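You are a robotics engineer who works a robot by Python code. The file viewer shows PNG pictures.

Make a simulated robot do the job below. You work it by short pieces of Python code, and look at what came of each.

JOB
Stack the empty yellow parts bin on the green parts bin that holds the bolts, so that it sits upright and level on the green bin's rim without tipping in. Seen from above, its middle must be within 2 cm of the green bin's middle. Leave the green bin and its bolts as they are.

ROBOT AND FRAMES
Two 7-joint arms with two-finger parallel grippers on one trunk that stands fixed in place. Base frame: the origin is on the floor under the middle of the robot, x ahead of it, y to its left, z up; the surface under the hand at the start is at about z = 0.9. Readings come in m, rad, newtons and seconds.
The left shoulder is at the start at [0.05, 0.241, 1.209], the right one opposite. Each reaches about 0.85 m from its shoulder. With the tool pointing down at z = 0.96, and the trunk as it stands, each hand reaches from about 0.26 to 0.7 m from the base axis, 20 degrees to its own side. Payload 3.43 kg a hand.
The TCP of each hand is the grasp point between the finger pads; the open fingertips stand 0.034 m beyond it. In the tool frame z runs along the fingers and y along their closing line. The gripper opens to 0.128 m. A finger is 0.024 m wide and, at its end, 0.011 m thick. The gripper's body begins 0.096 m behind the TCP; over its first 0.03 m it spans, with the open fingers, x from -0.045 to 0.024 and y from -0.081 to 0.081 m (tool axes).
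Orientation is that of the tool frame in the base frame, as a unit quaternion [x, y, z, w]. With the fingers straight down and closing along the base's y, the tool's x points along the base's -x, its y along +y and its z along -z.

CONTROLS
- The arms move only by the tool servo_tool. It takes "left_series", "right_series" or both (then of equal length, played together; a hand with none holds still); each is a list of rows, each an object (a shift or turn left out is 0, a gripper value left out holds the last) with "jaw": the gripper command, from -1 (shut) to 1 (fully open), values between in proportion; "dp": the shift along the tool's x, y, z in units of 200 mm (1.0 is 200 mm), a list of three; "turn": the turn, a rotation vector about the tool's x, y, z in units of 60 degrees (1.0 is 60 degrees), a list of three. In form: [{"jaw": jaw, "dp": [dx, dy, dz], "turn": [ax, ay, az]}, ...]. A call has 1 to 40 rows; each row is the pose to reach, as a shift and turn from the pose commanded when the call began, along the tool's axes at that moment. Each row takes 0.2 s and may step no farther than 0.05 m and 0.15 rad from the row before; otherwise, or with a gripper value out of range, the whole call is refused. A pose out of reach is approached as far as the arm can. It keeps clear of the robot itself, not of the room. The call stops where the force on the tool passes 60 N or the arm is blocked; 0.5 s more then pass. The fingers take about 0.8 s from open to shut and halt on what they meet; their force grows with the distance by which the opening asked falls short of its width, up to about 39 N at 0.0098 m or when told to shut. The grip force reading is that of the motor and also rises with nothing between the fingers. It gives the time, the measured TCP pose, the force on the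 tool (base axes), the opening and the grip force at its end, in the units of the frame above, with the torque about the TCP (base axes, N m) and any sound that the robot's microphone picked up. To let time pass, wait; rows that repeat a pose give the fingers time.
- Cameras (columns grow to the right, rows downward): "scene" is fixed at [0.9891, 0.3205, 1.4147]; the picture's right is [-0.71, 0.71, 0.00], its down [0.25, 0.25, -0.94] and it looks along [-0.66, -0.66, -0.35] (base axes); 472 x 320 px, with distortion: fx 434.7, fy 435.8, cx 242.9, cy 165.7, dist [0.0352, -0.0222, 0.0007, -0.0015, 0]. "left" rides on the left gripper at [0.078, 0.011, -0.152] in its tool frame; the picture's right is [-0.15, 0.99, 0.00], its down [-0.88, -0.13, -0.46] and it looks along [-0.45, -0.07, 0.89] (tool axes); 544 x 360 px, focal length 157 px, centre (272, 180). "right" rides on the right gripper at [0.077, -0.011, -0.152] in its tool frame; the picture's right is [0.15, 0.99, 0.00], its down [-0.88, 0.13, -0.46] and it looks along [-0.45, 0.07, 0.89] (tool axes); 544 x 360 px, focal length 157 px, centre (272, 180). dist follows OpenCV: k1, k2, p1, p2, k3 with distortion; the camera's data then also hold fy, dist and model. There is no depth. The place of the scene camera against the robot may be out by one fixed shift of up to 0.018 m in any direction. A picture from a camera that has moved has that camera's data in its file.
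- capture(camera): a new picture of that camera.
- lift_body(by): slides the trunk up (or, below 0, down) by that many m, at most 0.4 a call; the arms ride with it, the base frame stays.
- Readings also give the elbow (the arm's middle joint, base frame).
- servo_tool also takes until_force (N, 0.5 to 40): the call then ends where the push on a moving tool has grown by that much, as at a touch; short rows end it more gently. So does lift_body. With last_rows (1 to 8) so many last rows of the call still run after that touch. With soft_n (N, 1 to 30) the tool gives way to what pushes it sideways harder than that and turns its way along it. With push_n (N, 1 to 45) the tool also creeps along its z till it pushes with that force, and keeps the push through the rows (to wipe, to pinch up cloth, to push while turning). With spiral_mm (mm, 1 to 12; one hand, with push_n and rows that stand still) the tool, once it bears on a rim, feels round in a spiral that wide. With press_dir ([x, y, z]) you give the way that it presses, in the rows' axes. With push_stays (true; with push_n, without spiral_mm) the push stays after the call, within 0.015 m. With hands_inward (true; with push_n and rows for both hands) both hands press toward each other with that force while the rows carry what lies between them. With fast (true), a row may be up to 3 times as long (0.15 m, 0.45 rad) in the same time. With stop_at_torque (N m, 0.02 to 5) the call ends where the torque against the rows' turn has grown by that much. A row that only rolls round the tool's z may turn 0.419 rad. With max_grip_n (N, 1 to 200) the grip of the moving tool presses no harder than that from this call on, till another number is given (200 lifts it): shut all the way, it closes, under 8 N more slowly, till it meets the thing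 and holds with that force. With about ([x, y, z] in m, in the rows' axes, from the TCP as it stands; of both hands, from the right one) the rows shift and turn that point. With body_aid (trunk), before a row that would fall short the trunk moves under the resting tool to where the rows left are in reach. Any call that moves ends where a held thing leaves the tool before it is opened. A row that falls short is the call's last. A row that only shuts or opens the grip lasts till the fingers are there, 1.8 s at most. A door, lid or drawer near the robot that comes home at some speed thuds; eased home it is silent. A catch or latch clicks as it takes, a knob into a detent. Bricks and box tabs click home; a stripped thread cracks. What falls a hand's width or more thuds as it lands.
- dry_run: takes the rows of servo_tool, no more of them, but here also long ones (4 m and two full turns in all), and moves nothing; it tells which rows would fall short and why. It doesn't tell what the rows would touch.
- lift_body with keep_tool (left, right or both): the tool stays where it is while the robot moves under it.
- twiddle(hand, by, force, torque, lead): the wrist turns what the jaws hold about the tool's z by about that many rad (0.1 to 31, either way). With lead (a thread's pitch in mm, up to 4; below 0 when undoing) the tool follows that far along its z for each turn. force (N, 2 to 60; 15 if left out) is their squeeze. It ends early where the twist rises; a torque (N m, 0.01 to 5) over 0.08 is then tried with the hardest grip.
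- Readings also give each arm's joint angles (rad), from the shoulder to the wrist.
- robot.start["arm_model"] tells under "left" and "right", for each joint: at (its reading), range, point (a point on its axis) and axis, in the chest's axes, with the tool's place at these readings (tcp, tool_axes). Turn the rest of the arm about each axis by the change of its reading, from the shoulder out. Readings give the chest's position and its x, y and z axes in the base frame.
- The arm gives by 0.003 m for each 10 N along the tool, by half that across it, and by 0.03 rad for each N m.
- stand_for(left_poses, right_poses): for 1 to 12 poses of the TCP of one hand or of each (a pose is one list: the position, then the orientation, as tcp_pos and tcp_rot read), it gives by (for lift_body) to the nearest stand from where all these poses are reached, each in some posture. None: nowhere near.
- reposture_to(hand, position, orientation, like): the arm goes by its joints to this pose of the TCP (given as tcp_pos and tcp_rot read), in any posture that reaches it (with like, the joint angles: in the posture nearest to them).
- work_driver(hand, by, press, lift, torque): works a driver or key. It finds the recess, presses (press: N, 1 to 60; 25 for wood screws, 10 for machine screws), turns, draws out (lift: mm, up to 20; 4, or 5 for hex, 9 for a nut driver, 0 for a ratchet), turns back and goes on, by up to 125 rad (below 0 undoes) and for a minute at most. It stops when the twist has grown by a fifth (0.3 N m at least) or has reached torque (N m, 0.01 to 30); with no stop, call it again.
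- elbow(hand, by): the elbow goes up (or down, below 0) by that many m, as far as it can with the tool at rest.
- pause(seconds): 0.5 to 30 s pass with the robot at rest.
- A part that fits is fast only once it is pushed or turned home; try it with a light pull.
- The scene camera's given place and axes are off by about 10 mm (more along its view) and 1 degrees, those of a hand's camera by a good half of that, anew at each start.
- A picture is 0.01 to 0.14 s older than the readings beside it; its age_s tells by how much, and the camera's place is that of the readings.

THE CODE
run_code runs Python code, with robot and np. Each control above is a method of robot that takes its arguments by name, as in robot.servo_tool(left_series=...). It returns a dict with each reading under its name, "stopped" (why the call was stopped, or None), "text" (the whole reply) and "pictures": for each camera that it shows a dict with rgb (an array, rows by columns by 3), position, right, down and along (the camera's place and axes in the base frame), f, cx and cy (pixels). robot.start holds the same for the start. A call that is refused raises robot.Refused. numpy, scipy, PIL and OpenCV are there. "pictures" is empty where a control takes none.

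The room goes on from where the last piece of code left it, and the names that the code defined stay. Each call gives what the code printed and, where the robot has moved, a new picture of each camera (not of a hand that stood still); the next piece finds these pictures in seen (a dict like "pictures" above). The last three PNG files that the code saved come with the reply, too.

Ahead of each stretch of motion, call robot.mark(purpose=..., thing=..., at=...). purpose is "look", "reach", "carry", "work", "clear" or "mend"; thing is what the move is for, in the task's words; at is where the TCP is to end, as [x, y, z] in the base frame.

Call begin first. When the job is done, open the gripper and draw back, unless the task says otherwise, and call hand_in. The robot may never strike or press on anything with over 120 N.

Request:
begin()

```text
The code runs in /workdir/runs/start0.
time_s: 0.0
left_tcp_pos: [0.3036, -0.0277, 1.3275]
left_tcp_rot: [0.0, 1.0, -0.001, 0.0]
left_ft_force: [-0.2, 0.8, -0.3]
left_moment: [0.01, 0.01, 0.02]
left_opening: 0.128
left_finger_force: 0.1
left_joint angles: [2.349, 0.059, -1.323, 1.288, -0.838, 1.983, -1.649]
left_elbow: [0.2677, 0.2409, 1.4299]
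right_tcp_pos: [0.1379, -0.5077, 1.2256]
right_tcp_rot: [-0.001, 1.0, -0.001, 0.0]
right_ft_force: [-0.2, -1.0, 0.3]
right_moment: [0.01, -0.01, -0.04]
right_opening: 0.1281
right_finger_force: 0.1
right_joint angles: [2.1, 0.059, 0.967, 1.943, -2.29, -1.822, -2.265]
right_elbow: [0.3095, -0.2769, 1.3743]
trunk travel left (down, up): [-0.38, 0.021]
chest position: [0.0008, -0.0006, 1.2087]
chest axes: [[1.0, -0.0002, 0.0], [0.0002, 1.0, 0.0], [0.0, 0.0, 1.0]]
at 0 s; pictures: scene, right, left
```

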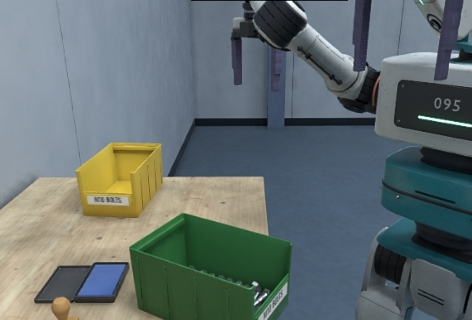

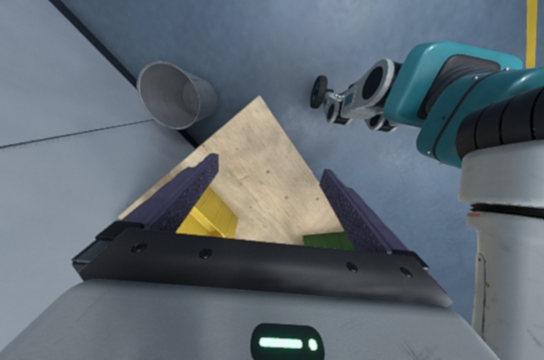

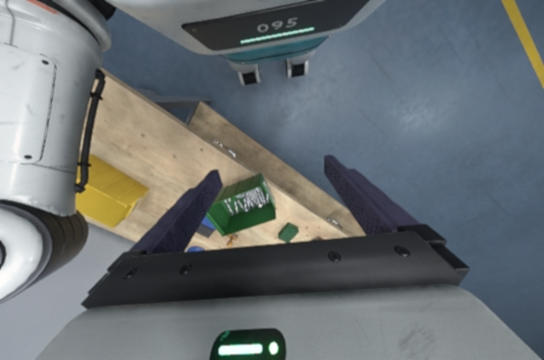

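```python
from PIL import Image
import cv2
S=robot.start
print(S.keys())
for k,p in S['pictures'].items():
    print(k,{a:b for a,b in p.items() if a!='rgb'})
    Image.fromarray(p['rgb']).resize((p['rgb'].shape[1]*3,p['rgb'].shape[0]*3),Image.BICUBIC).save(f'{k}0.png')
print(S['arm_model'])
```

```text
dict_keys(['stopped', 'text', 'time_s', 'left_tcp_pos', 'left_tcp_rot', 'left_ft_force', 'left_moment', 'left_opening', 'left_finger_force', 'left_joint angles', 'left_elbow', 'right_tcp_pos', 'right_tcp_rot', 'right_ft_force', 'right_moment', 'right_opening', 'right_finger_force', 'right_joint angles', 'right_elbow', 'trunk travel left (down, up)', 'chest position', 'chest axes', 'pictures', 'arm_model'])
scene {'position': array([0.9891, 0.3205, 1.4147]), 'right': array([-0.7081,  0.7061,  0.    ]), 'down': array([ 0.2453,  0.246 , -0.9377]), 'along': array([-0.6621, -0.664 , -0.3474]), 'f': 434.7, 'cx': 242.9, 'cy': 165.7, 'fy': 435.8, 'dist': array([ 0.0352, -0.0222,  0.0007, -0.0015,  0.    ]), 'model': 'radial', 'age_s': 0.052}
right {'position': array([ 0.0605, -0.5173,  1.3766]), 'right': array([-0.148,  0.989, -0.003]), 'down': array([0.8807, 0.1332, 0.4546]), 'along': array([ 0.4501,  0.0647, -0.8907]), 'f': 156.6, 'cx': 272.0, 'cy': 180.0, 'age_s': 0.039}
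left {'position': array([ 0.2239, -0.0161,  1.4776]), 'right': array([ 0.1466,  0.9892, -0.0027]), 'down': array([ 0.881 , -0.1293,  0.4551]), 'along': array([ 0.4499, -0.069 , -0.8904]), 'f': 156.6, 'cx': 272.0, 'cy': 180.0, 'age_s': 0.013}
{'left': {'at': [2.34886, 0.05882, -1.32296, 1.28753, -0.83723, 1.98339, -1.64881], 'range': [[-1.15192, 2.96706], [-0.40143, 2.56563], [-2.56563, 2.56563], [0.03491, 2.51327], [-2.86234, 2.86234], [-2.00713, 2.00713], [-3.00197, 3.00197]], 'point': [[0.05, 0.1768, 0.0], [0.05, 0.2412, 0.0], [0.1161, 0.2466, 0.0652], [0.2678, 0.24, 0.2215], [0.2891, 0.1589, 0.2723], [0.3039, -0.0273, 0.3544], [0.3039, -0.0274, 0.2994]], 'axis': [[0.0, -1.0, 0.0], [-0.7019, 0.0, 0.7123], [-0.7111, -0.0587, -0.7007], [0.6907, -0.2449, -0.6804], [-0.0723, 0.9128, -0.402], [0.9969, 0.0788, -0.0004], [0.0004, 0.0011, 1.0]], 'slides': [False, False, False, False, False, False, False], 'tcp': [0.3038, -0.0276, 0.1184], 'tool_axes': [[-1.0, -0.0008, 0.0004], [-0.0008, 1.0, -0.0011], [-0.0004, -0.0011, -1.0]]}, 'right': {'at': [2.10015, 0.05847, 0.96639, 1.94273, -2.29074, -1.8223, -2.26579], 'range': [[-1.15192, 2.96706], [-0.40143, 2.56563], [-2.56563, 2.56563], [0.03491, 2.51327], [-2.86234, 2.86234], [-2.00713, 2.00713], [-3.00197, 3.00197]], 'point': [[0.05, -0.1767, 0.0], [0.05, -0.2411, 0.0], [0.1301, -0.2466, 0.0469], [0.3105, -0.2757, 0.1656], [0.2648, -0.3542, 0.2025], [0.1385, -0.506, 0.2537], [0.1384, -0.5061, 0.1987]], 'axis': [[0.0, -1.0, 0.0], [0.505, 0.0, -0.8631], [0.8617, -0.0585, 0.5041], [0.3868, -0.5673, -0.727], [-0.6191, -0.744, 0.2512], [-0.7689, 0.6394, -0.0012], [-0.0006, -0.0026, -1.0]], 'slides': [False, False, False, False, False, False, False], 'tcp': [0.1383, -0.5066, 0.0177], 'tool_axes': [[-1.0, -0.0013, 0.0006], [-0.0013, 1.0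, -0.0026], [-0.0006, -0.0026, -1.0]]}}
at 0 s; pictures: scene0.png, right0.png, left0.png
```

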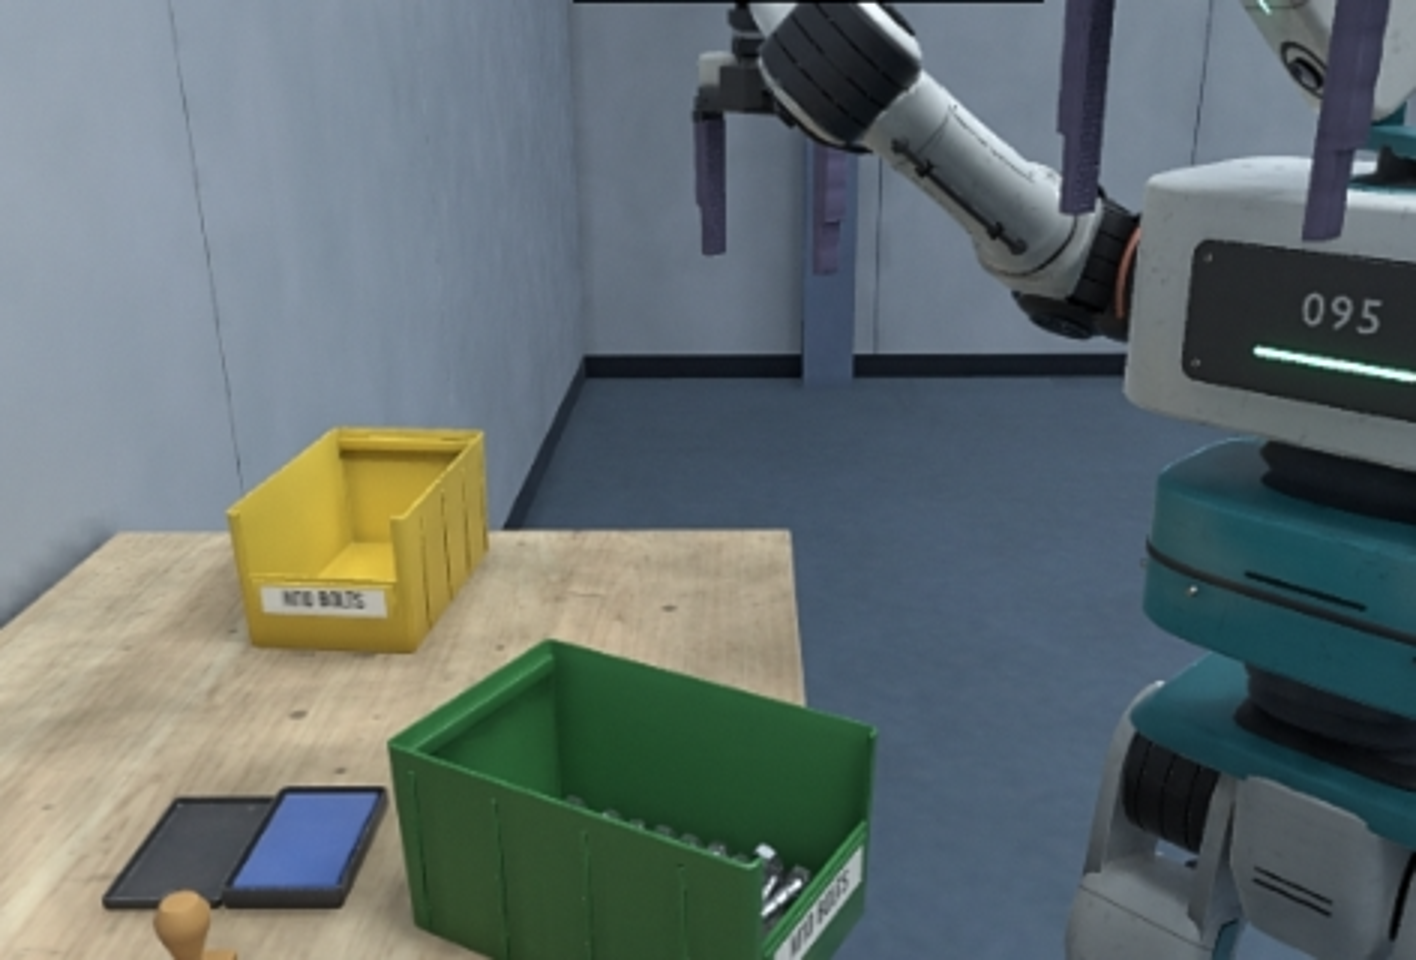

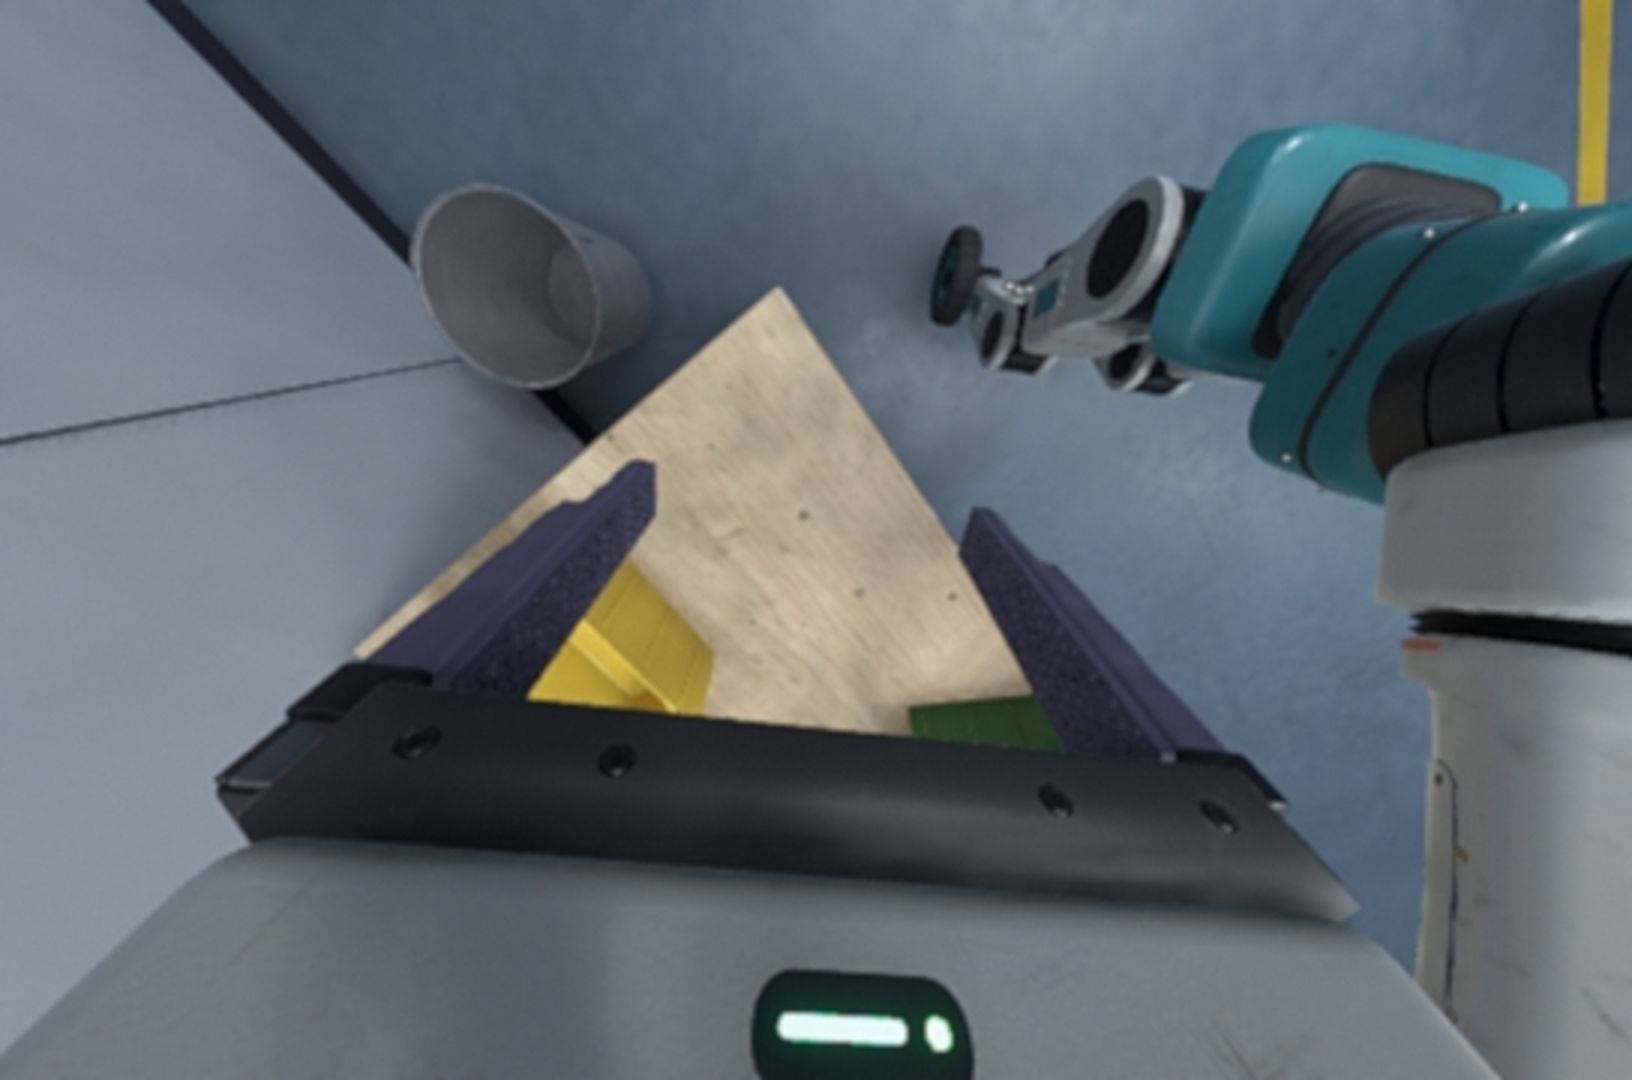

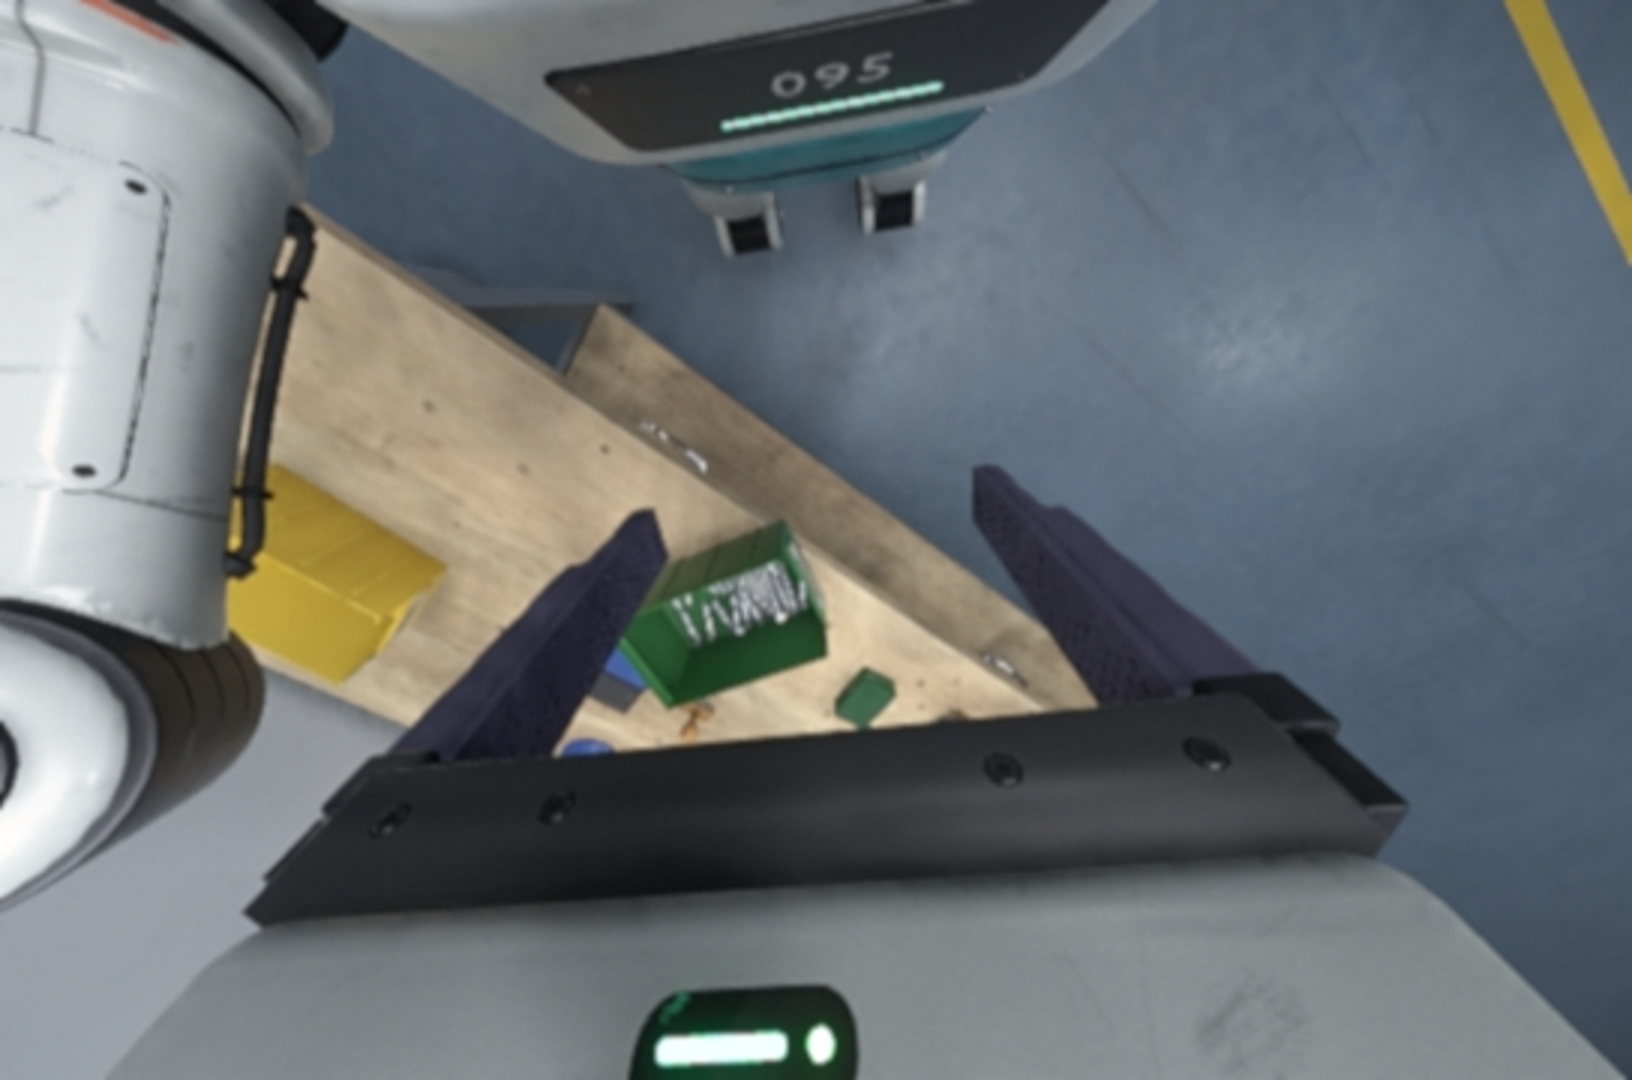

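```python
def crop(p,box,s,name,grid=10):
    rgb=p['rgb'] if isinstance(p,dict) else p
    x0,y0,x1,y1=box
    im=np.array(Image.fromarray(rgb[y0:y1,x0:x1]).resize(((x1-x0)*s,(y1-y0)*s),Image.BICUBIC)).copy()
    if grid:
        for x in range((x0//grid+1)*grid,x1,grid):
            X=int((x-x0+0.5)*s); cv2.line(im,(X,0),(X,8),(255,0,0),1); cv2.putText(im,str(x),(X-12,20),0,0.38,(255,0,0),1)
        for y in range((y0//grid+1)*grid,y1,grid):
            Y=int((y-y0+0.5)*s); cv2.line(im,(0,Y),(8,Y),(255,0,0),1); cv2.putText(im,str(y),(10,Y+4),0,0.38,(255,0,0),1)
    Image.fromarray(im).save(name)
P0=S['pictures']
acc=[robot.capture(camera='scene')['pictures']['scene']['rgb'].astype(float) for i in range(6)]
sc0=dict(P0['scene']); sc0['rgb']=np.mean(acc,0).round().astype(np.uint8)
crop(sc0,(65,130,175,225),11,'a.png')
crop(sc0,(120,200,305,320),8,'b.png')
crop(P0['left'],(60,140,310,260),6,'c.png')
```

```text
at 0 s; pictures: a.png, b.png, c.png
```

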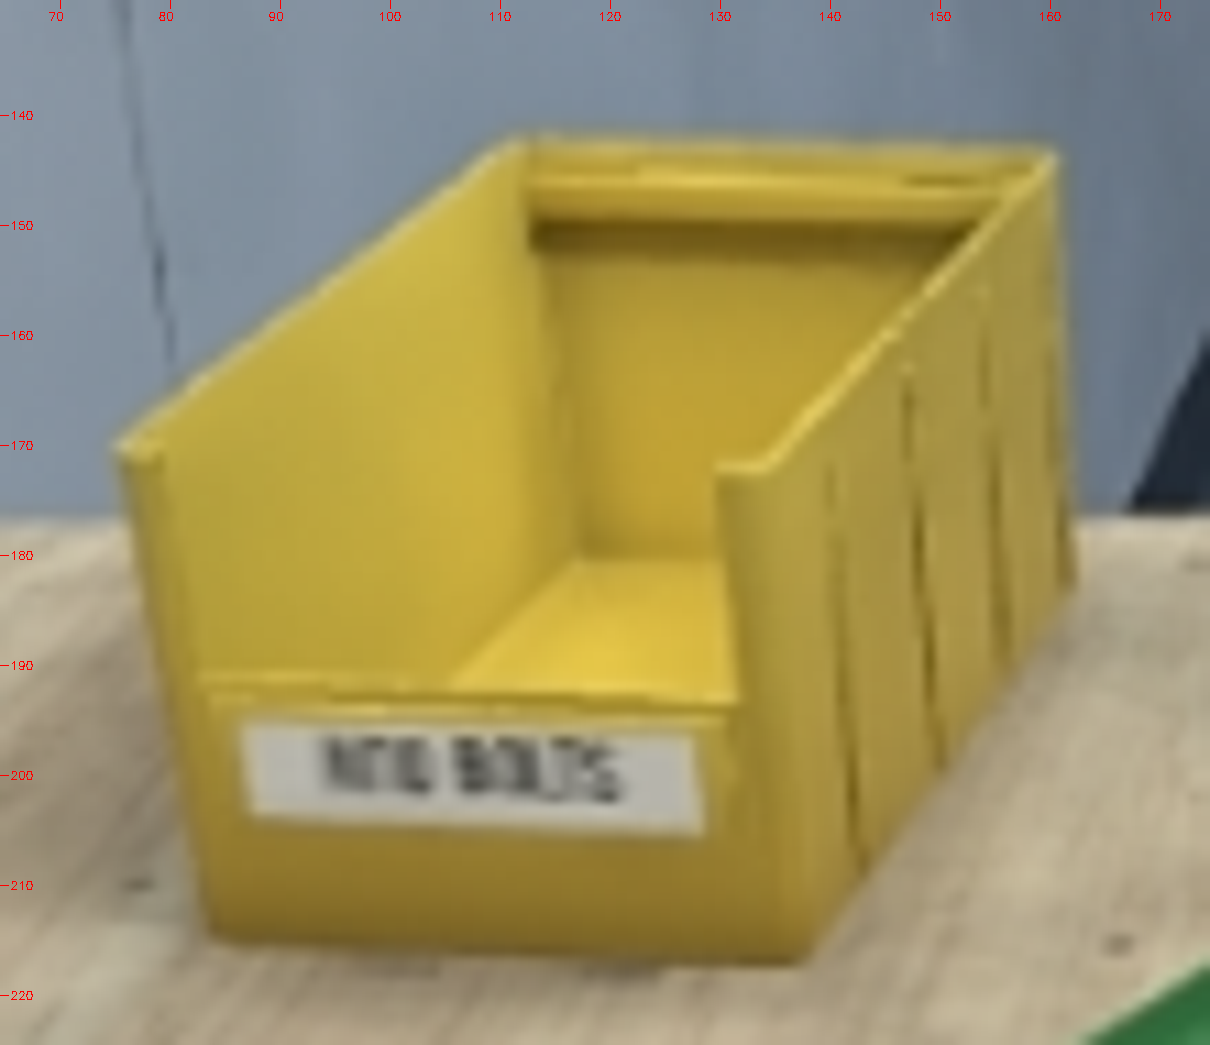

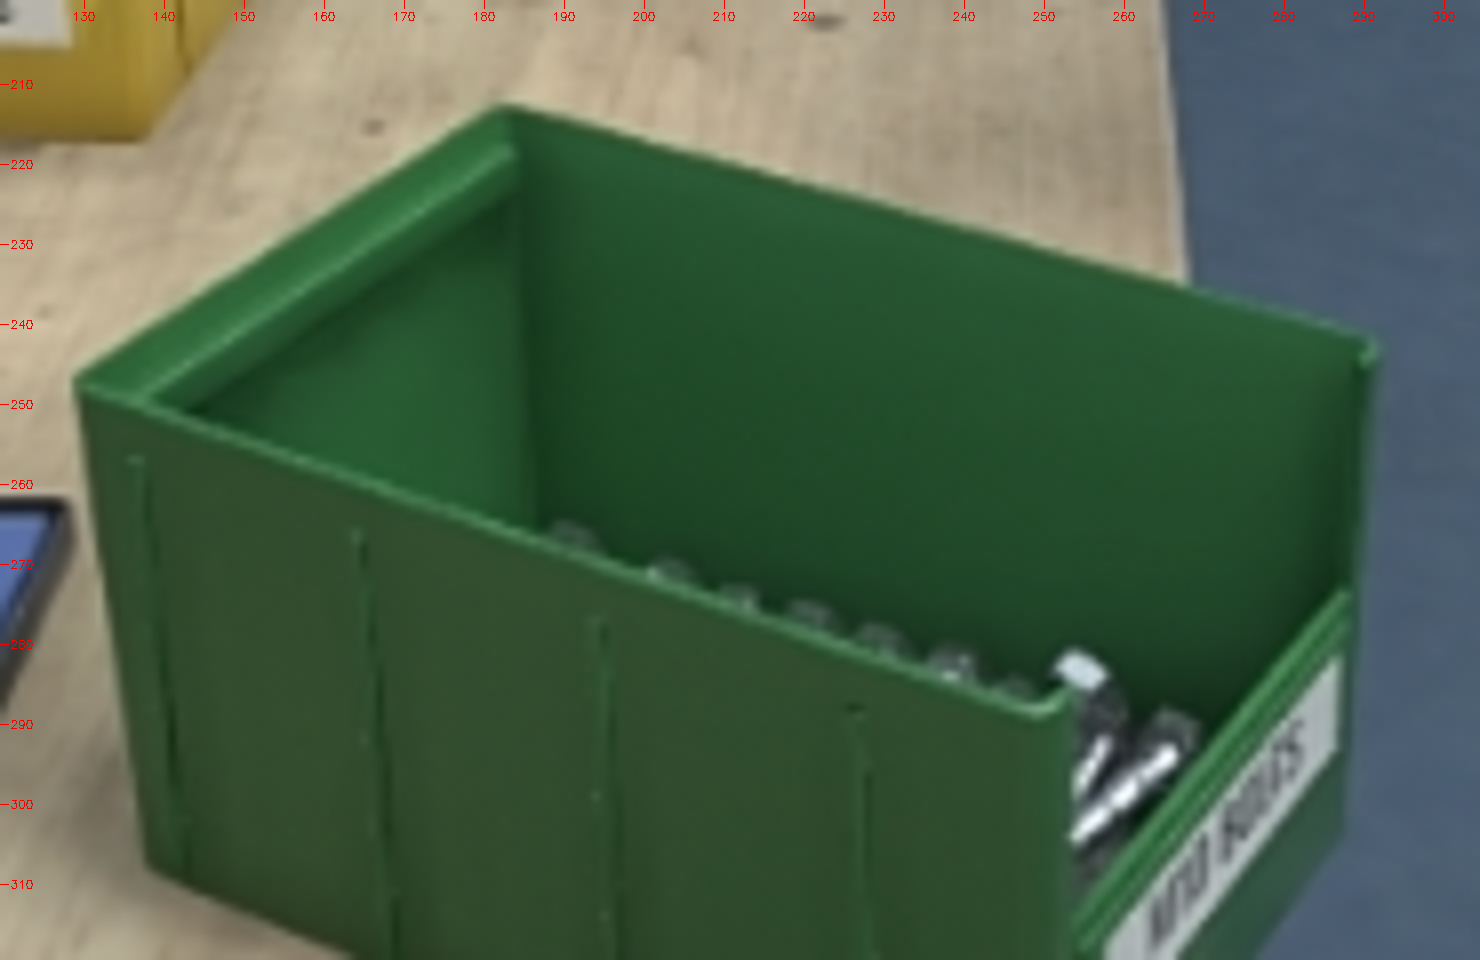

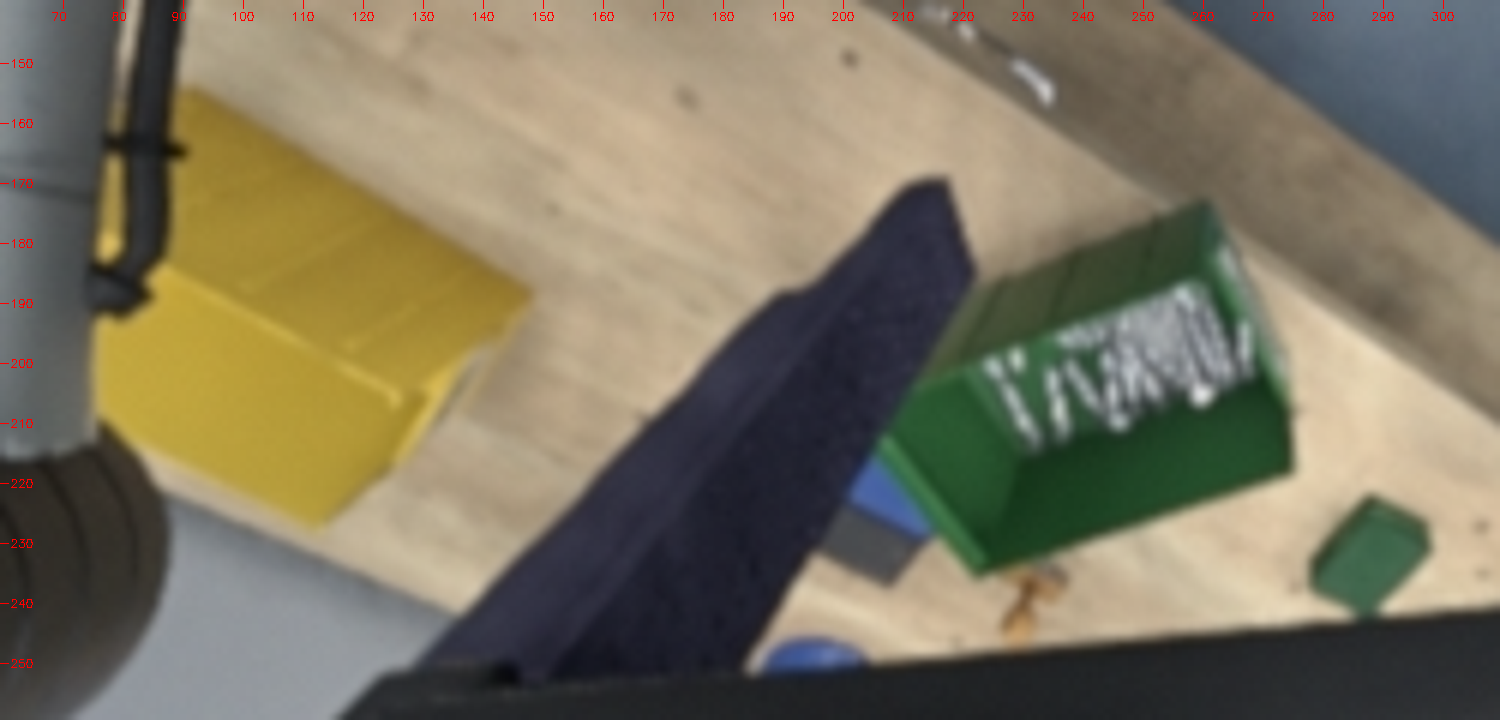

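```python
from scipy.spatial.transform import Rotation as Rot
from scipy.optimize import least_squares
def camR(p): 
    R=np.array([p['right'],p['down'],p['along']],float).T
    U,_,V=np.linalg.svd(R); return U@V
def proj(p,X,c=np.zeros(6)):
    R=camR(p); pos=np.array(p['position'])+R@c[:3]; R=R@Rot.from_rotvec(c[3:]).as_matrix()
    Y=(np.atleast_2d(X)-pos)@R
    x=Y[:,0]/Y[:,2]; y=Y[:,1]/Y[:,2]
    if 'dist' in p:
        k1,k2,p1,p2,k3=p['dist']; r2=x*x+y*y; k=1+k1*r2+k2*r2**2+k3*r2**3
        x,y=x*k+2*p1*x*y+p2*(r2+2*x*x), y*k+p1*(r2+2*y*y)+2*p2*x*y
    return np.stack([p['f']*x+p['cx'],p.get('fy',p['f'])*y+p['cy']],1)
def binpt(b,dim,zt,a):
    x,y,th=b; L,W,H=dim
    u=np.array([np.cos(th),np.sin(th),0]); v=np.array([-np.sin(th),np.cos(th),0])
    return np.array([x,y,zt])+u*a[0]*L/2+v*a[1]*W/2+np.array([0,0,H*a[2]])
obs=[('scene','Y',(1,-1,1),(75.0,170.5)),('scene','Y',(1,1,1),(134.7,172.5)),('scene','Y',(-1,1,1),(160.9,143.0)),('scene','Y',(-1,-1,1),(110.9,141.8)),
('scene','Y',(1,-1,0),(83.4,215.1)),('scene','Y',(1,1,0),(137.7,217.3)),('scene','Y',(-1,1,0),(162.4,182.7)),
('scene','G',(-1,1,1),(182.6,212.1)),('scene','G',(-1,-1,1),(128.3,247)),('scene','G',(1,1,1),(292.2,242.3)),('scene','G',(1,-1,1),(250.1,289.5)),('scene','G',(-1,-1,0),(137.9,307.8)),('scene','G',(1,1,0),(287.4,304.3)),
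('left','G',(-1,-1,1),(222.5,235.8)),('left','G',(1,-1,1),(275.3,217.8)),('left','G',(1,1,0),(260.8,172.5)),
('left','Y',(1,1,0),(148.7,188.2)),('left','Y',(1,1,1),(126.5,205.3)),('left','Y',(1,-1,1),(112.5,227.8)),('left','Y',(-1,1,0),(91.5,154.2)),
('right','Y',(1,1,0),(237.2,218.5)),('right','G',(-1,1,0),(302.5,235.2))]
t3=lambda x,y:(x/3-.5,y/3-.5)
tp=[{'right':t3(779,287),'scene':t3(790,531)},{'right':t3(355,652),'scene':t3(118,533)},{'right':t3(804,515),'scene':t3(668,608),'left':t3(429,406)},{'right':t3(859,593),'left':t3(523,468)},{'right':t3(952,597),'left':t3(605,449)}]
ci={'scene':0,'left':1,'right':2}
def res(x):
    Y,G,dY,dG,zt=x[0:3],x[3:6],x[6:9],x[9:12],x[12]; C=x[13:31].reshape(3,6); T=x[31:].reshape(-1,2)
    r=[]
    for c,b,a,px in obs:
        X=binpt(Y if b=='Y' else G,dY if b=='Y' else dG,zt,a); r+=list((proj(P0[c],X,C[ci[c]])[0]-px)/0.7)
    for t,o in zip(T,tp):
        for c,px in o.items(): r+=list((proj(P0[c],[t[0],t[1],zt],C[ci[c]])[0]-px)/0.7)
    r+=list(C[0]/[.012,.012,.015,.017,.017,.017])+list(C[1]/([.004]*3+[.008]*3))+list(C[2]/([.004]*3+[.008]*3))
    return np.array(r)
x0=np.r_[.4,-.6,.8,.5,-.15,1.7,.2,.12,.1,.2,.12,.1,.9,np.zeros(18),[.1,-.55,.45,-.9,.25,-.5,.3,-.4,.3,-.3]]
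f=least_squares(res,x0); x=f.x
np.set_printoptions(precision=4,suppress=True,linewidth=150)
sd=np.sqrt(np.diag(np.linalg.inv(f.jac.T@f.jac)))
print(x[:13],sd[:13],x[13:31].reshape(3,6),x[31:],f.fun.round(1),sep='\n'); print(np.degrees(x[[2,5]]))
xb0=x.copy()
```

```text
[ 0.4411 -0.7194  0.6903  0.5754 -0.1923  1.8362  0.2296  0.1475  0.1235  0.2327  0.1457  0.1267  0.8976]
[0.0054 0.0068 0.0086 0.0056 0.004  0.0073 0.0031 0.0022 0.0018 0.0029 0.0021 0.002  0.0068]
[[-0.0107 -0.0004  0.0071 -0.0058 -0.0051  0.0029]
 [ 0.0006  0.0003 -0.0033 -0.0024 -0.0001 -0.0021]
 [ 0.0003 -0.0007  0.003   0.0034 -0.0005 -0.0009]]
[ 0.0535 -0.5542  0.5507 -1.0517  0.2697 -0.5036  0.3597 -0.4232  0.3499 -0.3101]
[ 1.  -0.3 -1.2 -0.4 -1.4  1.   0.5  0.8 -1.5 -0.1  0.8  0.   0.6 -0.4  0.3  0.7  2.3 -0.3 -1.5  1.  -0.6 -1.2 -2.2  1.1  2.  -0.1 -0.3  0.1  0.4
  0.4  0.5 -1.3  1.3 -0.1 -1.1  0.1  0.   0.2 -0.  -0.8  1.  -0.9 -1.4  0.2  0.2  0.1 -0.1 -0.7  0.1  0.6  0.2 -0.8 -0.5  0.   0.8 -0.4  0.1  0.9
  0.1 -0.4 -0.   0.4  0.4  0.2 -0.5  0.1 -0.9 -0.   0.5 -0.3 -0.3  0.2  0.1  0.1 -0.8 -0.3 -0.  -0.3  0.1 -0.2  0.7  0.4 -0.1 -0.1]
[ 39.5491 105.2074]
at 0 s; pictures: none, as the robot has not moved
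```

```python
def Rdown(yaw):  # yaw 0: tool y along +y
    return Rot.from_euler('z',yaw)*Rot.from_quat([0,1,0,0])
def rows_from(p0,R0,poses):
    out=[]
    for p,R,j in poses:
        r={'dp':[float(a) for a in R0.inv().apply(np.array(p)-p0)/0.2],'turn':[float(a) for a in (R0.inv()*R).as_rotvec()/np.radians(60)]}
        if j is not None: r['jaw']=float(j)
        out.append(r)
    return out
p0=np.array(S['right_tcp_pos']);R0=Rot.from_quat(S['right_tcp_rot'])
Y=xb0[:3];G=xb0[3:6]
def wall(b,z,uu=-0.008,vv=0.072):
    th=b[2]; return np.array([b[0]+uu*np.cos(th)-vv*np.sin(th),b[1]+uu*np.sin(th)+vv*np.cos(th),z])
for off in (0,-np.pi):
    poses=[(wall(Y,1.09),Rdown(Y[2]+off),0),(wall(Y,0.995),Rdown(Y[2]+off),0),(wall(Y,1.10),Rdown(Y[2]+off),0),((wall(Y,1.16)+wall(G,1.16))/2,Rdown((Y[2]+G[2])/2+off),0),(wall(G,1.16),Rdown(G[2]+off),0),(wall(G,1.12),Rdown(G[2]+off),0),(wall(G,1.23),Rdown(G[2]+off),0)]
    d=robot.dry_run(right_series=rows_from(p0,R0,poses)); print(off,d['text'],d.keys())
# rib positions
def ray(p,px,c=np.zeros(6)):
    R=camR(p); pos=np.array(p['position'])+R@c[:3]; R=R@Rot.from_rotvec(c[3:]).as_matrix()
    K=np.array([[p['f'],0,p['cx']],[0,p.get('fy',p['f']),p['cy']],[0,0,1]])
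    n=cv2.undistortPoints(np.array([[px]],float),K,np.array(p.get('dist',np.zeros(5)),float))[0,0]
    return pos,R@np.r_[n,1]
Cs=xb0[13:19]
u=np.array([np.cos(G[2]),np.sin(G[2]),0]);v=np.array([-u[1],u[0],0]);g=np.r_[G[:2],xb0[12]]
for px in [(136.5,257),(164,266.5),(194.3,277),(226.5,288)]:
    o,d=ray(sc0,px,Cs); t=(-0.0735-(o-g)@v)/(d@v); X=o+t*d-g; print(X@u,X[2])
for px in [(137.5,249.5),(183,218),(253,285.5),(290,245)]:
    o,d=ray(sc0,px,Cs); t=(xb0[11]-(o-g)[2])/(d[2]); X=o+t*d-g; print(X@u,X@v)
```

```text
0 right hand would fall short: row 5, 6, 7 (row 5: the arm would meet the robot's body; short by 0.081 m and 0.209 rad; another posture of the arm reaches the last pose; with body_aid the robot looks for a place from which the rows are in reach) dict_keys(['stopped', 'text', 'right hand would fall short', 'pictures'])
-3.141592653589793 right hand would fall short: row 5, 6, 7 (row 5: the arm would meet the robot's body; short by 0.198 m and 0.489 rad; another posture of the arm reaches the last pose; with body_aid the robot looks for a place from which the rows are in reach) dict_keys(['stopped', 'text', 'right hand would fall short', 'pictures'])
-0.1026363757203212 0.11126334160334883
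-0.04310921698418239 0.11198442995458402
0.01754281192986812 0.11274277904159491
0.07691197610266907 0.11386483658584812
-0.09901651705734794 -0.07307895668171534
-0.10203858588915352 0.05485671384488485
0.11691239143200052 -0.06399622430965098
0.11737391217917098 0.065866671726476
at 0 s; pictures: scene
```

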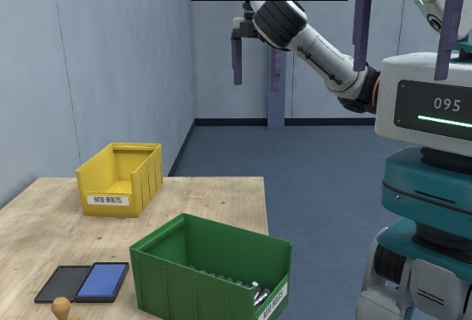

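```python
AM=S['arm_model']; chest=np.array(S['chest position'])
def fk(q,side='right'):
    m=AM[side]; R=np.eye(3); t=np.zeros(3); pts=[]
    for i in range(7):
        p=np.array(m['point'][i]); a=np.array(m['axis'][i]); a/=np.linalg.norm(a)
        pts.append(R@p+t+chest)
        Ri=Rot.from_rotvec(a*(q[i]-m['at'][i])).as_matrix()
        t=t+R@(p-Ri@p); R=R@Ri
    return R@np.array(m['tcp'])+t+chest, Rot.from_matrix(R@np.array(m['tool_axes']).T), np.array(pts)
def ik(p,R,q0,side='right',w=1e-3):
    rg=np.array(AM[side]['range'])
    def r(q):
        a,b,_=fk(q,side); return np.r_[(a-p),0.3*(b*R.inv()).as_rotvec(),w*(q-q0)]
    s=least_squares(r,np.clip(q0,rg[:,0]+1e-3,rg[:,1]-1e-3),bounds=(rg[:,0],rg[:,1]))
    return s.x,np.linalg.norm(s.fun[:6])
q=np.array(S['right_joint angles'])
poses=[(p0,R0),(wall(Y,1.09),Rdown(Y[2])),(wall(Y,0.995),Rdown(Y[2])),(wall(Y,1.10),Rdown(Y[2])),((wall(Y,1.16)+wall(G,1.16))/2,Rdown((Y[2]+G[2])/2)),(wall(G,1.16),Rdown(G[2])),(wall(G,1.12),Rdown(G[2])),(wall(G,1.23),Rdown(G[2]))]
for (a,Ra),(b,Rb) in zip(poses[:-1],poses[1:]):
    for s in np.linspace(0,1,8)[1:]:
        q,e=ik(a+(b-a)*s,Ra*Rot.from_rotvec(s*(Ra.inv()*Rb).as_rotvec()),q)
    print(b,q.round(2),round(e,4),fk(q)[2][3])
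rng=np.random.default_rng(0); rg=np.array(AM['right']['range'])
for nm,(p,R) in {'Y':poses[2],'G':poses[6]}.items():
    sol=[]
    for i in range(40):
        q,e=ik(p,R,rng.uniform(rg[:,0],rg[:,1]),w=1e-4)
        if e<1e-3: sol.append(np.r_[q,fk(q)[2][3]])
    sol=np.array(sol); print(nm); print(sol[np.lexsort((sol[:,2],np.sign(sol[:,5])))].round(2))
print(fk(np.array(S['left_joint angles']),'left')[2])
```

```text
[ 0.3891 -0.669   1.09  ] [ 1.86  0.39  1.51  0.98 -1.83 -1.67 -2.08] 0.0 [ 0.3171 -0.3793  1.2903]
[ 0.3891 -0.669   0.995 ] [ 1.7   0.38  1.65  1.07 -1.74 -1.52 -2.13] 0.0 [ 0.3294 -0.3746  1.2434]
[ 0.3891 -0.669   1.1   ] [ 1.88  0.4   1.5   0.96 -1.84 -1.69 -2.07] 0.0 [ 0.3149 -0.3805  1.295 ]
[ 0.4485 -0.4439  1.16  ] [ 1.95 -0.28  1.49  1.45 -1.92 -1.79 -2.49] 0.0 [ 0.3318 -0.1764  1.3239]
[ 0.508  -0.2189  1.16  ] [ 2.48 -0.4   2.57  1.31 -2.48 -1.46 -2.23] 0.0174 [ 0.2418 -0.1307  1.4271]
[ 0.508  -0.2189  1.12  ] [ 2.42 -0.4   2.57  1.35 -2.45 -1.38 -2.27] 0.0247 [ 0.2545 -0.1307  1.4152]
[ 0.508  -0.2189  1.23  ] [ 2.57 -0.4   2.56  1.21 -2.53 -1.59 -2.17] 0.0 [ 0.2214 -0.1308  1.4434]
Y
[[ 1.48  1.42 -1.38  1.07  1.51 -1.66 -1.05  0.12 -0.55  1.21]
 [-0.89  2.53 -0.77  1.07 -2.82 -1.09 -1.76  0.25 -0.43  1.35]
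 [-0.88  2.52 -0.75  1.07 -2.85 -1.09 -1.74  0.25 -0.43  1.35]
 [-0.87  2.51 -0.75  1.07 -2.86 -1.09 -1.73  0.25 -0.43  1.35]
 [ 0.95  1.36 -0.66  1.07  1.32 -1.77 -1.07  0.12 -0.54  1.18]
 [ 0.75  1.26 -0.27  1.07  1.11 -1.88 -1.11  0.13 -0.54  1.15]
 [-0.57  2.06 -0.09  1.07  2.32 -1.23 -1.2   0.15 -0.52  1.32]
 [ 0.7   1.11  0.03  1.07  0.82 -2.   -1.2   0.15 -0.52  1.12]
 [ 0.7   1.11  0.04  1.07  0.82 -2.01 -1.2   0.15 -0.52  1.12]
 [-0.61  1.89  0.24  1.07  1.99 -1.37 -1.1   0.13 -0.53  1.28]
 [ 1.17  0.51  0.98  1.07 -0.82 -2.01 -1.98  0.3  -0.41  1.12]
 [ 1.54  0.38  1.44  1.07 -1.47 -1.68 -2.13  0.33 -0.38  1.2 ]
 [ 1.76  0.38  1.72  1.07 -1.83 -1.46 -2.11  0.33 -0.38  1.26]
 [ 1.79  0.39  1.76  1.07 -1.88 -1.44 -2.11  0.32 -0.38  1.26]
 [ 2.23  0.59  2.33  1.07 -2.75 -1.1  -1.79  0.26 -0.43  1.35]
 [ 2.38  1.35 -2.57  1.07 -1.33  1.48  2.08  0.12 -0.54  1.25]
 [ 2.11  1.4  -2.17  1.07 -1.46  1.55  2.09  0.12 -0.54  1.23]
 [-0.57  2.07 -0.09  1.07 -0.82  1.22  1.94  0.15 -0.52  1.32]
 [ 0.7   1.15 -0.03  1.07 -2.25  1.98  1.96  0.15 -0.52  1.12]
 [ 0.7   1.11  0.04  1.07 -2.33  2.01  1.94  0.15 -0.52  1.12]
 [ 0.7   1.11  0.04  1.07 -2.33  2.01  1.94  0.15 -0.52  1.12]
 [-0.73  1.81  0.52  1.07 -1.31  1.46  2.07  0.12 -0.54  1.26]
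 [-0.78  1.79  0.6   1.07 -1.34  1.48  2.08  0.12 -0.54  1.25]
 [-0.81  1.78  0.65  1.07 -1.36  1.49  2.08  0.12 -0.54  1.25]
 [ 1.41  0.41  1.29  1.07  1.87  1.8   1.03  0.33 -0.38  1.17]
 [ 1.82  0.4   1.8   1.07  1.2   1.4   1.05  0.32 -0.38  1.27]
 [ 1.96  0.44  1.98  1.07  0.95  1.28  1.11  0.31 -0.39  1.31]
 [ 2.09  0.5   2.14  1.07  0.71  1.18  1.21  0.29 -0.4   1.33]
 [ 2.17  0.55  2.26  1.07  0.52  1.13  1.29  0.27 -0.42  1.34]
 [ 2.26  0.62  2.39  1.07  0.29  1.09  1.4   0.25 -0.43  1.35]
 [ 2.34  0.7   2.51  1.07  0.07  1.07  1.51  0.23 -0.45  1.36]
 [ 2.38  0.74  2.57  1.07 -0.04  1.07  1.57  0.22 -0.46  1.36]
 [ 2.38  0.74  2.57  1.07 -0.04  1.07  1.57  0.22 -0.46  1.36]]
G
[[ 2.17  0.62 -2.02  1.46  2.05 -1.56 -1.1   0.27 -0.41  1.35]
 [ 1.99  0.66 -1.74  1.46  1.89 -1.7  -1.04  0.29 -0.42  1.31]
 [ 1.65  0.64 -1.21  1.46  1.59 -1.98 -0.99  0.31 -0.41  1.24]
 [ 1.62  0.63 -1.16  1.46  1.56 -2.01 -0.99  0.31 -0.41  1.23]
 [ 1.62  0.63 -1.16  1.46  1.56 -2.01 -0.99  0.31 -0.41  1.23]
 [-0.89  2.56  0.99  1.46  2.14 -1.49 -1.14  0.27 -0.4   1.37]
 [-0.9   2.56  1.01  1.46  2.13 -1.5  -1.14  0.27 -0.4   1.37]
 [ 2.32  0.53 -2.28  1.46 -0.91  1.43  1.95  0.26 -0.39  1.39]
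 [ 2.3   0.55 -2.23  1.46 -0.94  1.45  1.97  0.26 -0.39  1.38]
 [ 2.05  0.65 -1.83  1.46 -1.2   1.66  2.08  0.28 -0.41  1.32]
 [ 1.9   0.67 -1.59  1.46 -1.33  1.78  2.12  0.29 -0.42  1.29]
 [ 1.84  0.67 -1.51  1.46 -1.38  1.82  2.13  0.3  -0.42  1.28]
 [ 1.62  0.63 -1.17  1.46 -1.58  2.01  2.15  0.31 -0.41  1.23]
 [-0.88  2.57  0.98  1.46 -0.99  1.49  1.99  0.27 -0.4   1.37]
 [-0.89  2.56  0.98  1.46 -0.99  1.49  2.    0.27 -0.4   1.37]
 [-0.89  2.56  0.99  1.46 -1.    1.49  2.    0.27 -0.4   1.37]
 [-0.89  2.56  0.99  1.46 -1.    1.49  2.    0.27 -0.4   1.37]]
[[ 0.0508  0.1762  1.2087]
 [ 0.0508  0.2406  1.2087]
 [ 0.1169  0.246   1.2739]
 [ 0.2686  0.2395  1.4302]
 [ 0.2898  0.1583  1.481 ]
 [ 0.3046 -0.0279  1.5631]
 [ 0.3046 -0.028   1.5081]]
at 0 s; pictures: none, as the robot has not moved
```

```python
def Rg(th,tilt): return Rdown(th)*Rot.from_euler('y',-tilt)   # wrist toward the bin's back
print(Rg(0,0.5).as_matrix())
for tl in (10,15,20,25,30,35):
    t=np.radians(tl); uu=-0.012
    poses=[(wall(Y,1.09,uu),Rg(Y[2],t),0),(wall(Y,0.998,uu),Rg(Y[2],t),0),(wall(Y,1.10,uu),Rg(Y[2],t),0),((wall(Y,1.16,uu)+wall(G,1.16,uu))/2,Rg((Y[2]+G[2])/2,t),0),(wall(G,1.16,uu),Rg(G[2],t),0),(wall(G,1.12,uu),Rg(G[2],t),0),(wall(G,1.12,uu+0.02,0.09),Rg(G[2],t),0),(wall(G,1.23,uu-0.05),Rg(G[2],t),0)]
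    d=robot.dry_run(right_series=rows_from(p0,R0,poses)); print(tl,d['text'])
    q=np.array(S['right_joint angles']); pp=[(p0,R0,0)]+poses
    for (a,Ra,_),(b,Rb,_) in zip(pp[:-1],pp[1:]):
        for s in np.linspace(0,1,6)[1:]:
            q,e=ik(a+(b-a)*s,Ra*Rot.from_rotvec(s*(Ra.inv()*Rb).as_rotvec()),q)
        print('   ',q.round(2),round(e,4),fk(q)[2][3])
```

```text
[[-0.8776  0.      0.4794]
 [ 0.      1.      0.    ]
 [-0.4794  0.     -0.8776]]
10 right hand would fall short: row 5, 6, 7, 8 (row 5: the arm would meet the robot's body; short by 0.029 m and 0.07 rad; another posture of the arm reaches the last pose; with body_aid the robot looks for a place from which the rows are in reach)
    [ 1.93  0.48  1.58  0.96 -1.79 -1.71 -2.13] 0.0 [ 0.2992 -0.4027  1.3029]
    [ 1.77  0.48  1.72  1.05 -1.71 -1.56 -2.19] 0.0 [ 0.3124 -0.4013  1.2592]
    [ 1.95  0.48  1.56  0.94 -1.79 -1.72 -2.11] 0.0 [ 0.2969 -0.4036  1.3073]
    [ 2.02 -0.17  1.58  1.41 -1.9  -1.85 -2.51] 0.0 [ 0.3287 -0.2093  1.3436]
    [ 2.44 -0.4   2.47  1.33 -2.32 -1.55 -2.34] 0.0 [ 0.2502 -0.1322  1.4202]
    [ 2.41 -0.4   2.52  1.41 -2.31 -1.44 -2.37] 0.0 [ 0.2562 -0.1315  1.414 ]
    [ 2.47 -0.4   2.57  1.48 -2.33 -1.42 -2.37] 0.0126 [ 0.2446 -0.1307  1.4246]
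    [ 2.45 -0.2   2.46  1.04 -2.46 -1.72 -2.27] 0.0 [ 0.2584 -0.1912  1.4342]
15 right hand would fall short: row 5, 6, 7, 8 (row 5: the arm would meet the robot's body; short by 0.004 m and 0.017 rad; another posture of the arm reaches the last pose; with body_aid the robot looks for a place from which the rows are in reach)
    [ 1.96  0.52  1.61  0.95 -1.76 -1.72 -2.14] 0.0 [ 0.2898 -0.414   1.307 ]
    [ 1.8   0.53  1.75  1.03 -1.69 -1.58 -2.22] 0.0 [ 0.303  -0.4144  1.264 ]
    [ 1.98  0.53  1.59  0.93 -1.77 -1.74 -2.13] 0.0 [ 0.2875 -0.4147  1.3114]
    [ 2.05 -0.12  1.62  1.39 -1.89 -1.88 -2.51] 0.0 [ 0.3263 -0.2252  1.3512]
    [ 2.37 -0.4   2.35  1.31 -2.19 -1.65 -2.4 ] 0.0 [ 0.264  -0.1337  1.4071]
    [ 2.34 -0.4   2.41  1.38 -2.2  -1.54 -2.43] 0.0 [ 0.2691 -0.1331  1.4011]
    [ 2.46 -0.4   2.55  1.5  -2.28 -1.45 -2.41] 0.0 [ 0.2454 -0.1309  1.424 ]
    [ 2.42 -0.16  2.44  1.   -2.4  -1.78 -2.28] 0.0 [ 0.2663 -0.2048  1.4294]
20 right hand would fall short: row 7 (row 7: the arm would meet the robot's body; short by 0.025 m and 0.0 rad; another posture of the arm reaches the last pose; with body_aid the robot looks for a place from which the rows are in reach)
    [ 1.99  0.57  1.64  0.93 -1.74 -1.74 -2.15] 0.0 [ 0.2798 -0.4255  1.3099]
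    [ 1.83  0.58  1.79  1.01 -1.67 -1.6  -2.24] 0.0 [ 0.2926 -0.4277  1.2672]
    [ 2.01  0.57  1.63  0.92 -1.75 -1.76 -2.14] 0.0 [ 0.2776 -0.426   1.3141]
    [ 2.08 -0.07  1.67  1.37 -1.87 -1.91 -2.51] 0.0 [ 0.3233 -0.2415  1.3577]
    [ 2.28 -0.4   2.22  1.28 -2.06 -1.77 -2.45] 0.0 [ 0.2792 -0.1353  1.3903]
    [ 2.26 -0.4   2.29  1.35 -2.07 -1.66 -2.49] 0.0 [ 0.2832 -0.1346  1.3847]
    [ 2.4  -0.4   2.46  1.48 -2.17 -1.56 -2.47] 0.0 [ 0.2589 -0.1323  1.4117]
    [ 2.36 -0.14  2.36  0.96 -2.28 -1.87 -2.3 ] 0.0 [ 0.2777 -0.2119  1.4187]
25 right hand would fall short: row 7 (row 7: the arm would meet the robot's body; short by 0.003 m and 0.0 rad; another posture of the arm reaches the last pose; with body_aid the robot looks for a place from which the rows are in reach)
    [ 2.02  0.62  1.68  0.91 -1.72 -1.76 -2.16] 0.0 [ 0.2693 -0.4371  1.3113]
    [ 1.85  0.63  1.83  0.98 -1.66 -1.63 -2.26] 0.0 [ 0.2813 -0.4411  1.2686]
    [ 2.04  0.62  1.66  0.9  -1.73 -1.78 -2.15] 0.0 [ 0.2672 -0.4373  1.3154]
    [ 2.1  -0.01  1.71  1.35 -1.86 -1.93 -2.51] 0.0 [ 0.3199 -0.258   1.363 ]
    [ 2.18 -0.4   2.06  1.25 -1.91 -1.91 -2.5 ] 0.0 [ 0.296  -0.1369  1.3679]
    [ 2.17 -0.4   2.15  1.32 -1.94 -1.8  -2.54] 0.0 [ 0.2985 -0.136   1.3635]
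    [ 2.32 -0.4   2.36  1.45 -2.07 -1.67 -2.53] 0.0 [ 0.2731 -0.1338  1.3969]
    [ 2.3  -0.12  2.27  0.92 -2.16 -1.96 -2.32] 0.0 [ 0.2892 -0.2193  1.4065]
30 every row is in reach
    [ 2.04  0.67  1.71  0.89 -1.71 -1.78 -2.17] 0.0 [ 0.2584 -0.4487  1.3112]
    [ 1.86  0.69  1.88  0.95 -1.65 -1.65 -2.27] 0.0 [ 0.2692 -0.4544  1.2681]
    [ 2.06  0.67  1.7   0.88 -1.71 -1.8  -2.15] 0.0 [ 0.2564 -0.4487  1.3153]
    [ 2.12  0.04  1.75  1.33 -1.85 -1.96 -2.51] 0.0 [ 0.316  -0.2746  1.367 ]
    [ 2.11 -0.37  1.99  1.23 -1.81 -2.01 -2.51] 0.0 [ 0.3078 -0.1459  1.3545]
    [ 2.06 -0.39  2.01  1.29 -1.79 -1.94 -2.57] 0.0 [ 0.3135 -0.1394  1.339 ]
    [ 2.23 -0.4   2.24  1.43 -1.96 -1.79 -2.57] 0.0 [ 0.2882 -0.135   1.3783]
    [ 2.28 -0.07  2.28  0.88 -2.11 -2.01 -2.31] 0.0 [ 0.2951 -0.2342  1.4004]
35 every row is in reach
    [ 2.06  0.72  1.75  0.87 -1.69 -1.81 -2.17] 0.0 [ 0.2472 -0.4602  1.3095]
    [ 1.87  0.75  1.93  0.91 -1.64 -1.68 -2.28] 0.0 [ 0.2563 -0.4675  1.2656]
    [ 2.08  0.72  1.74  0.86 -1.69 -1.82 -2.16] 0.0 [ 0.2453 -0.46    1.3136]
    [ 2.14  0.1   1.8   1.3  -1.85 -1.99 -2.51] 0.0 [ 0.3118 -0.2913  1.3697]
    [ 2.14 -0.3   2.09  1.2  -1.84 -2.01 -2.5 ] 0.0 [ 0.3097 -0.1658  1.3626]
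    [ 2.09 -0.32  2.1   1.26 -1.82 -1.94 -2.56] 0.0 [ 0.3166 -0.1603  1.3474]
    [ 2.13 -0.4   2.12  1.4  -1.84 -1.93 -2.61] 0.0 [ 0.3036 -0.1364  1.3553]
    [ 2.29  0.01  2.41  0.84 -2.16 -2.01 -2.26] 0.0 [ 0.294  -0.2588  1.4012]
at 0 s; pictures: scene
```

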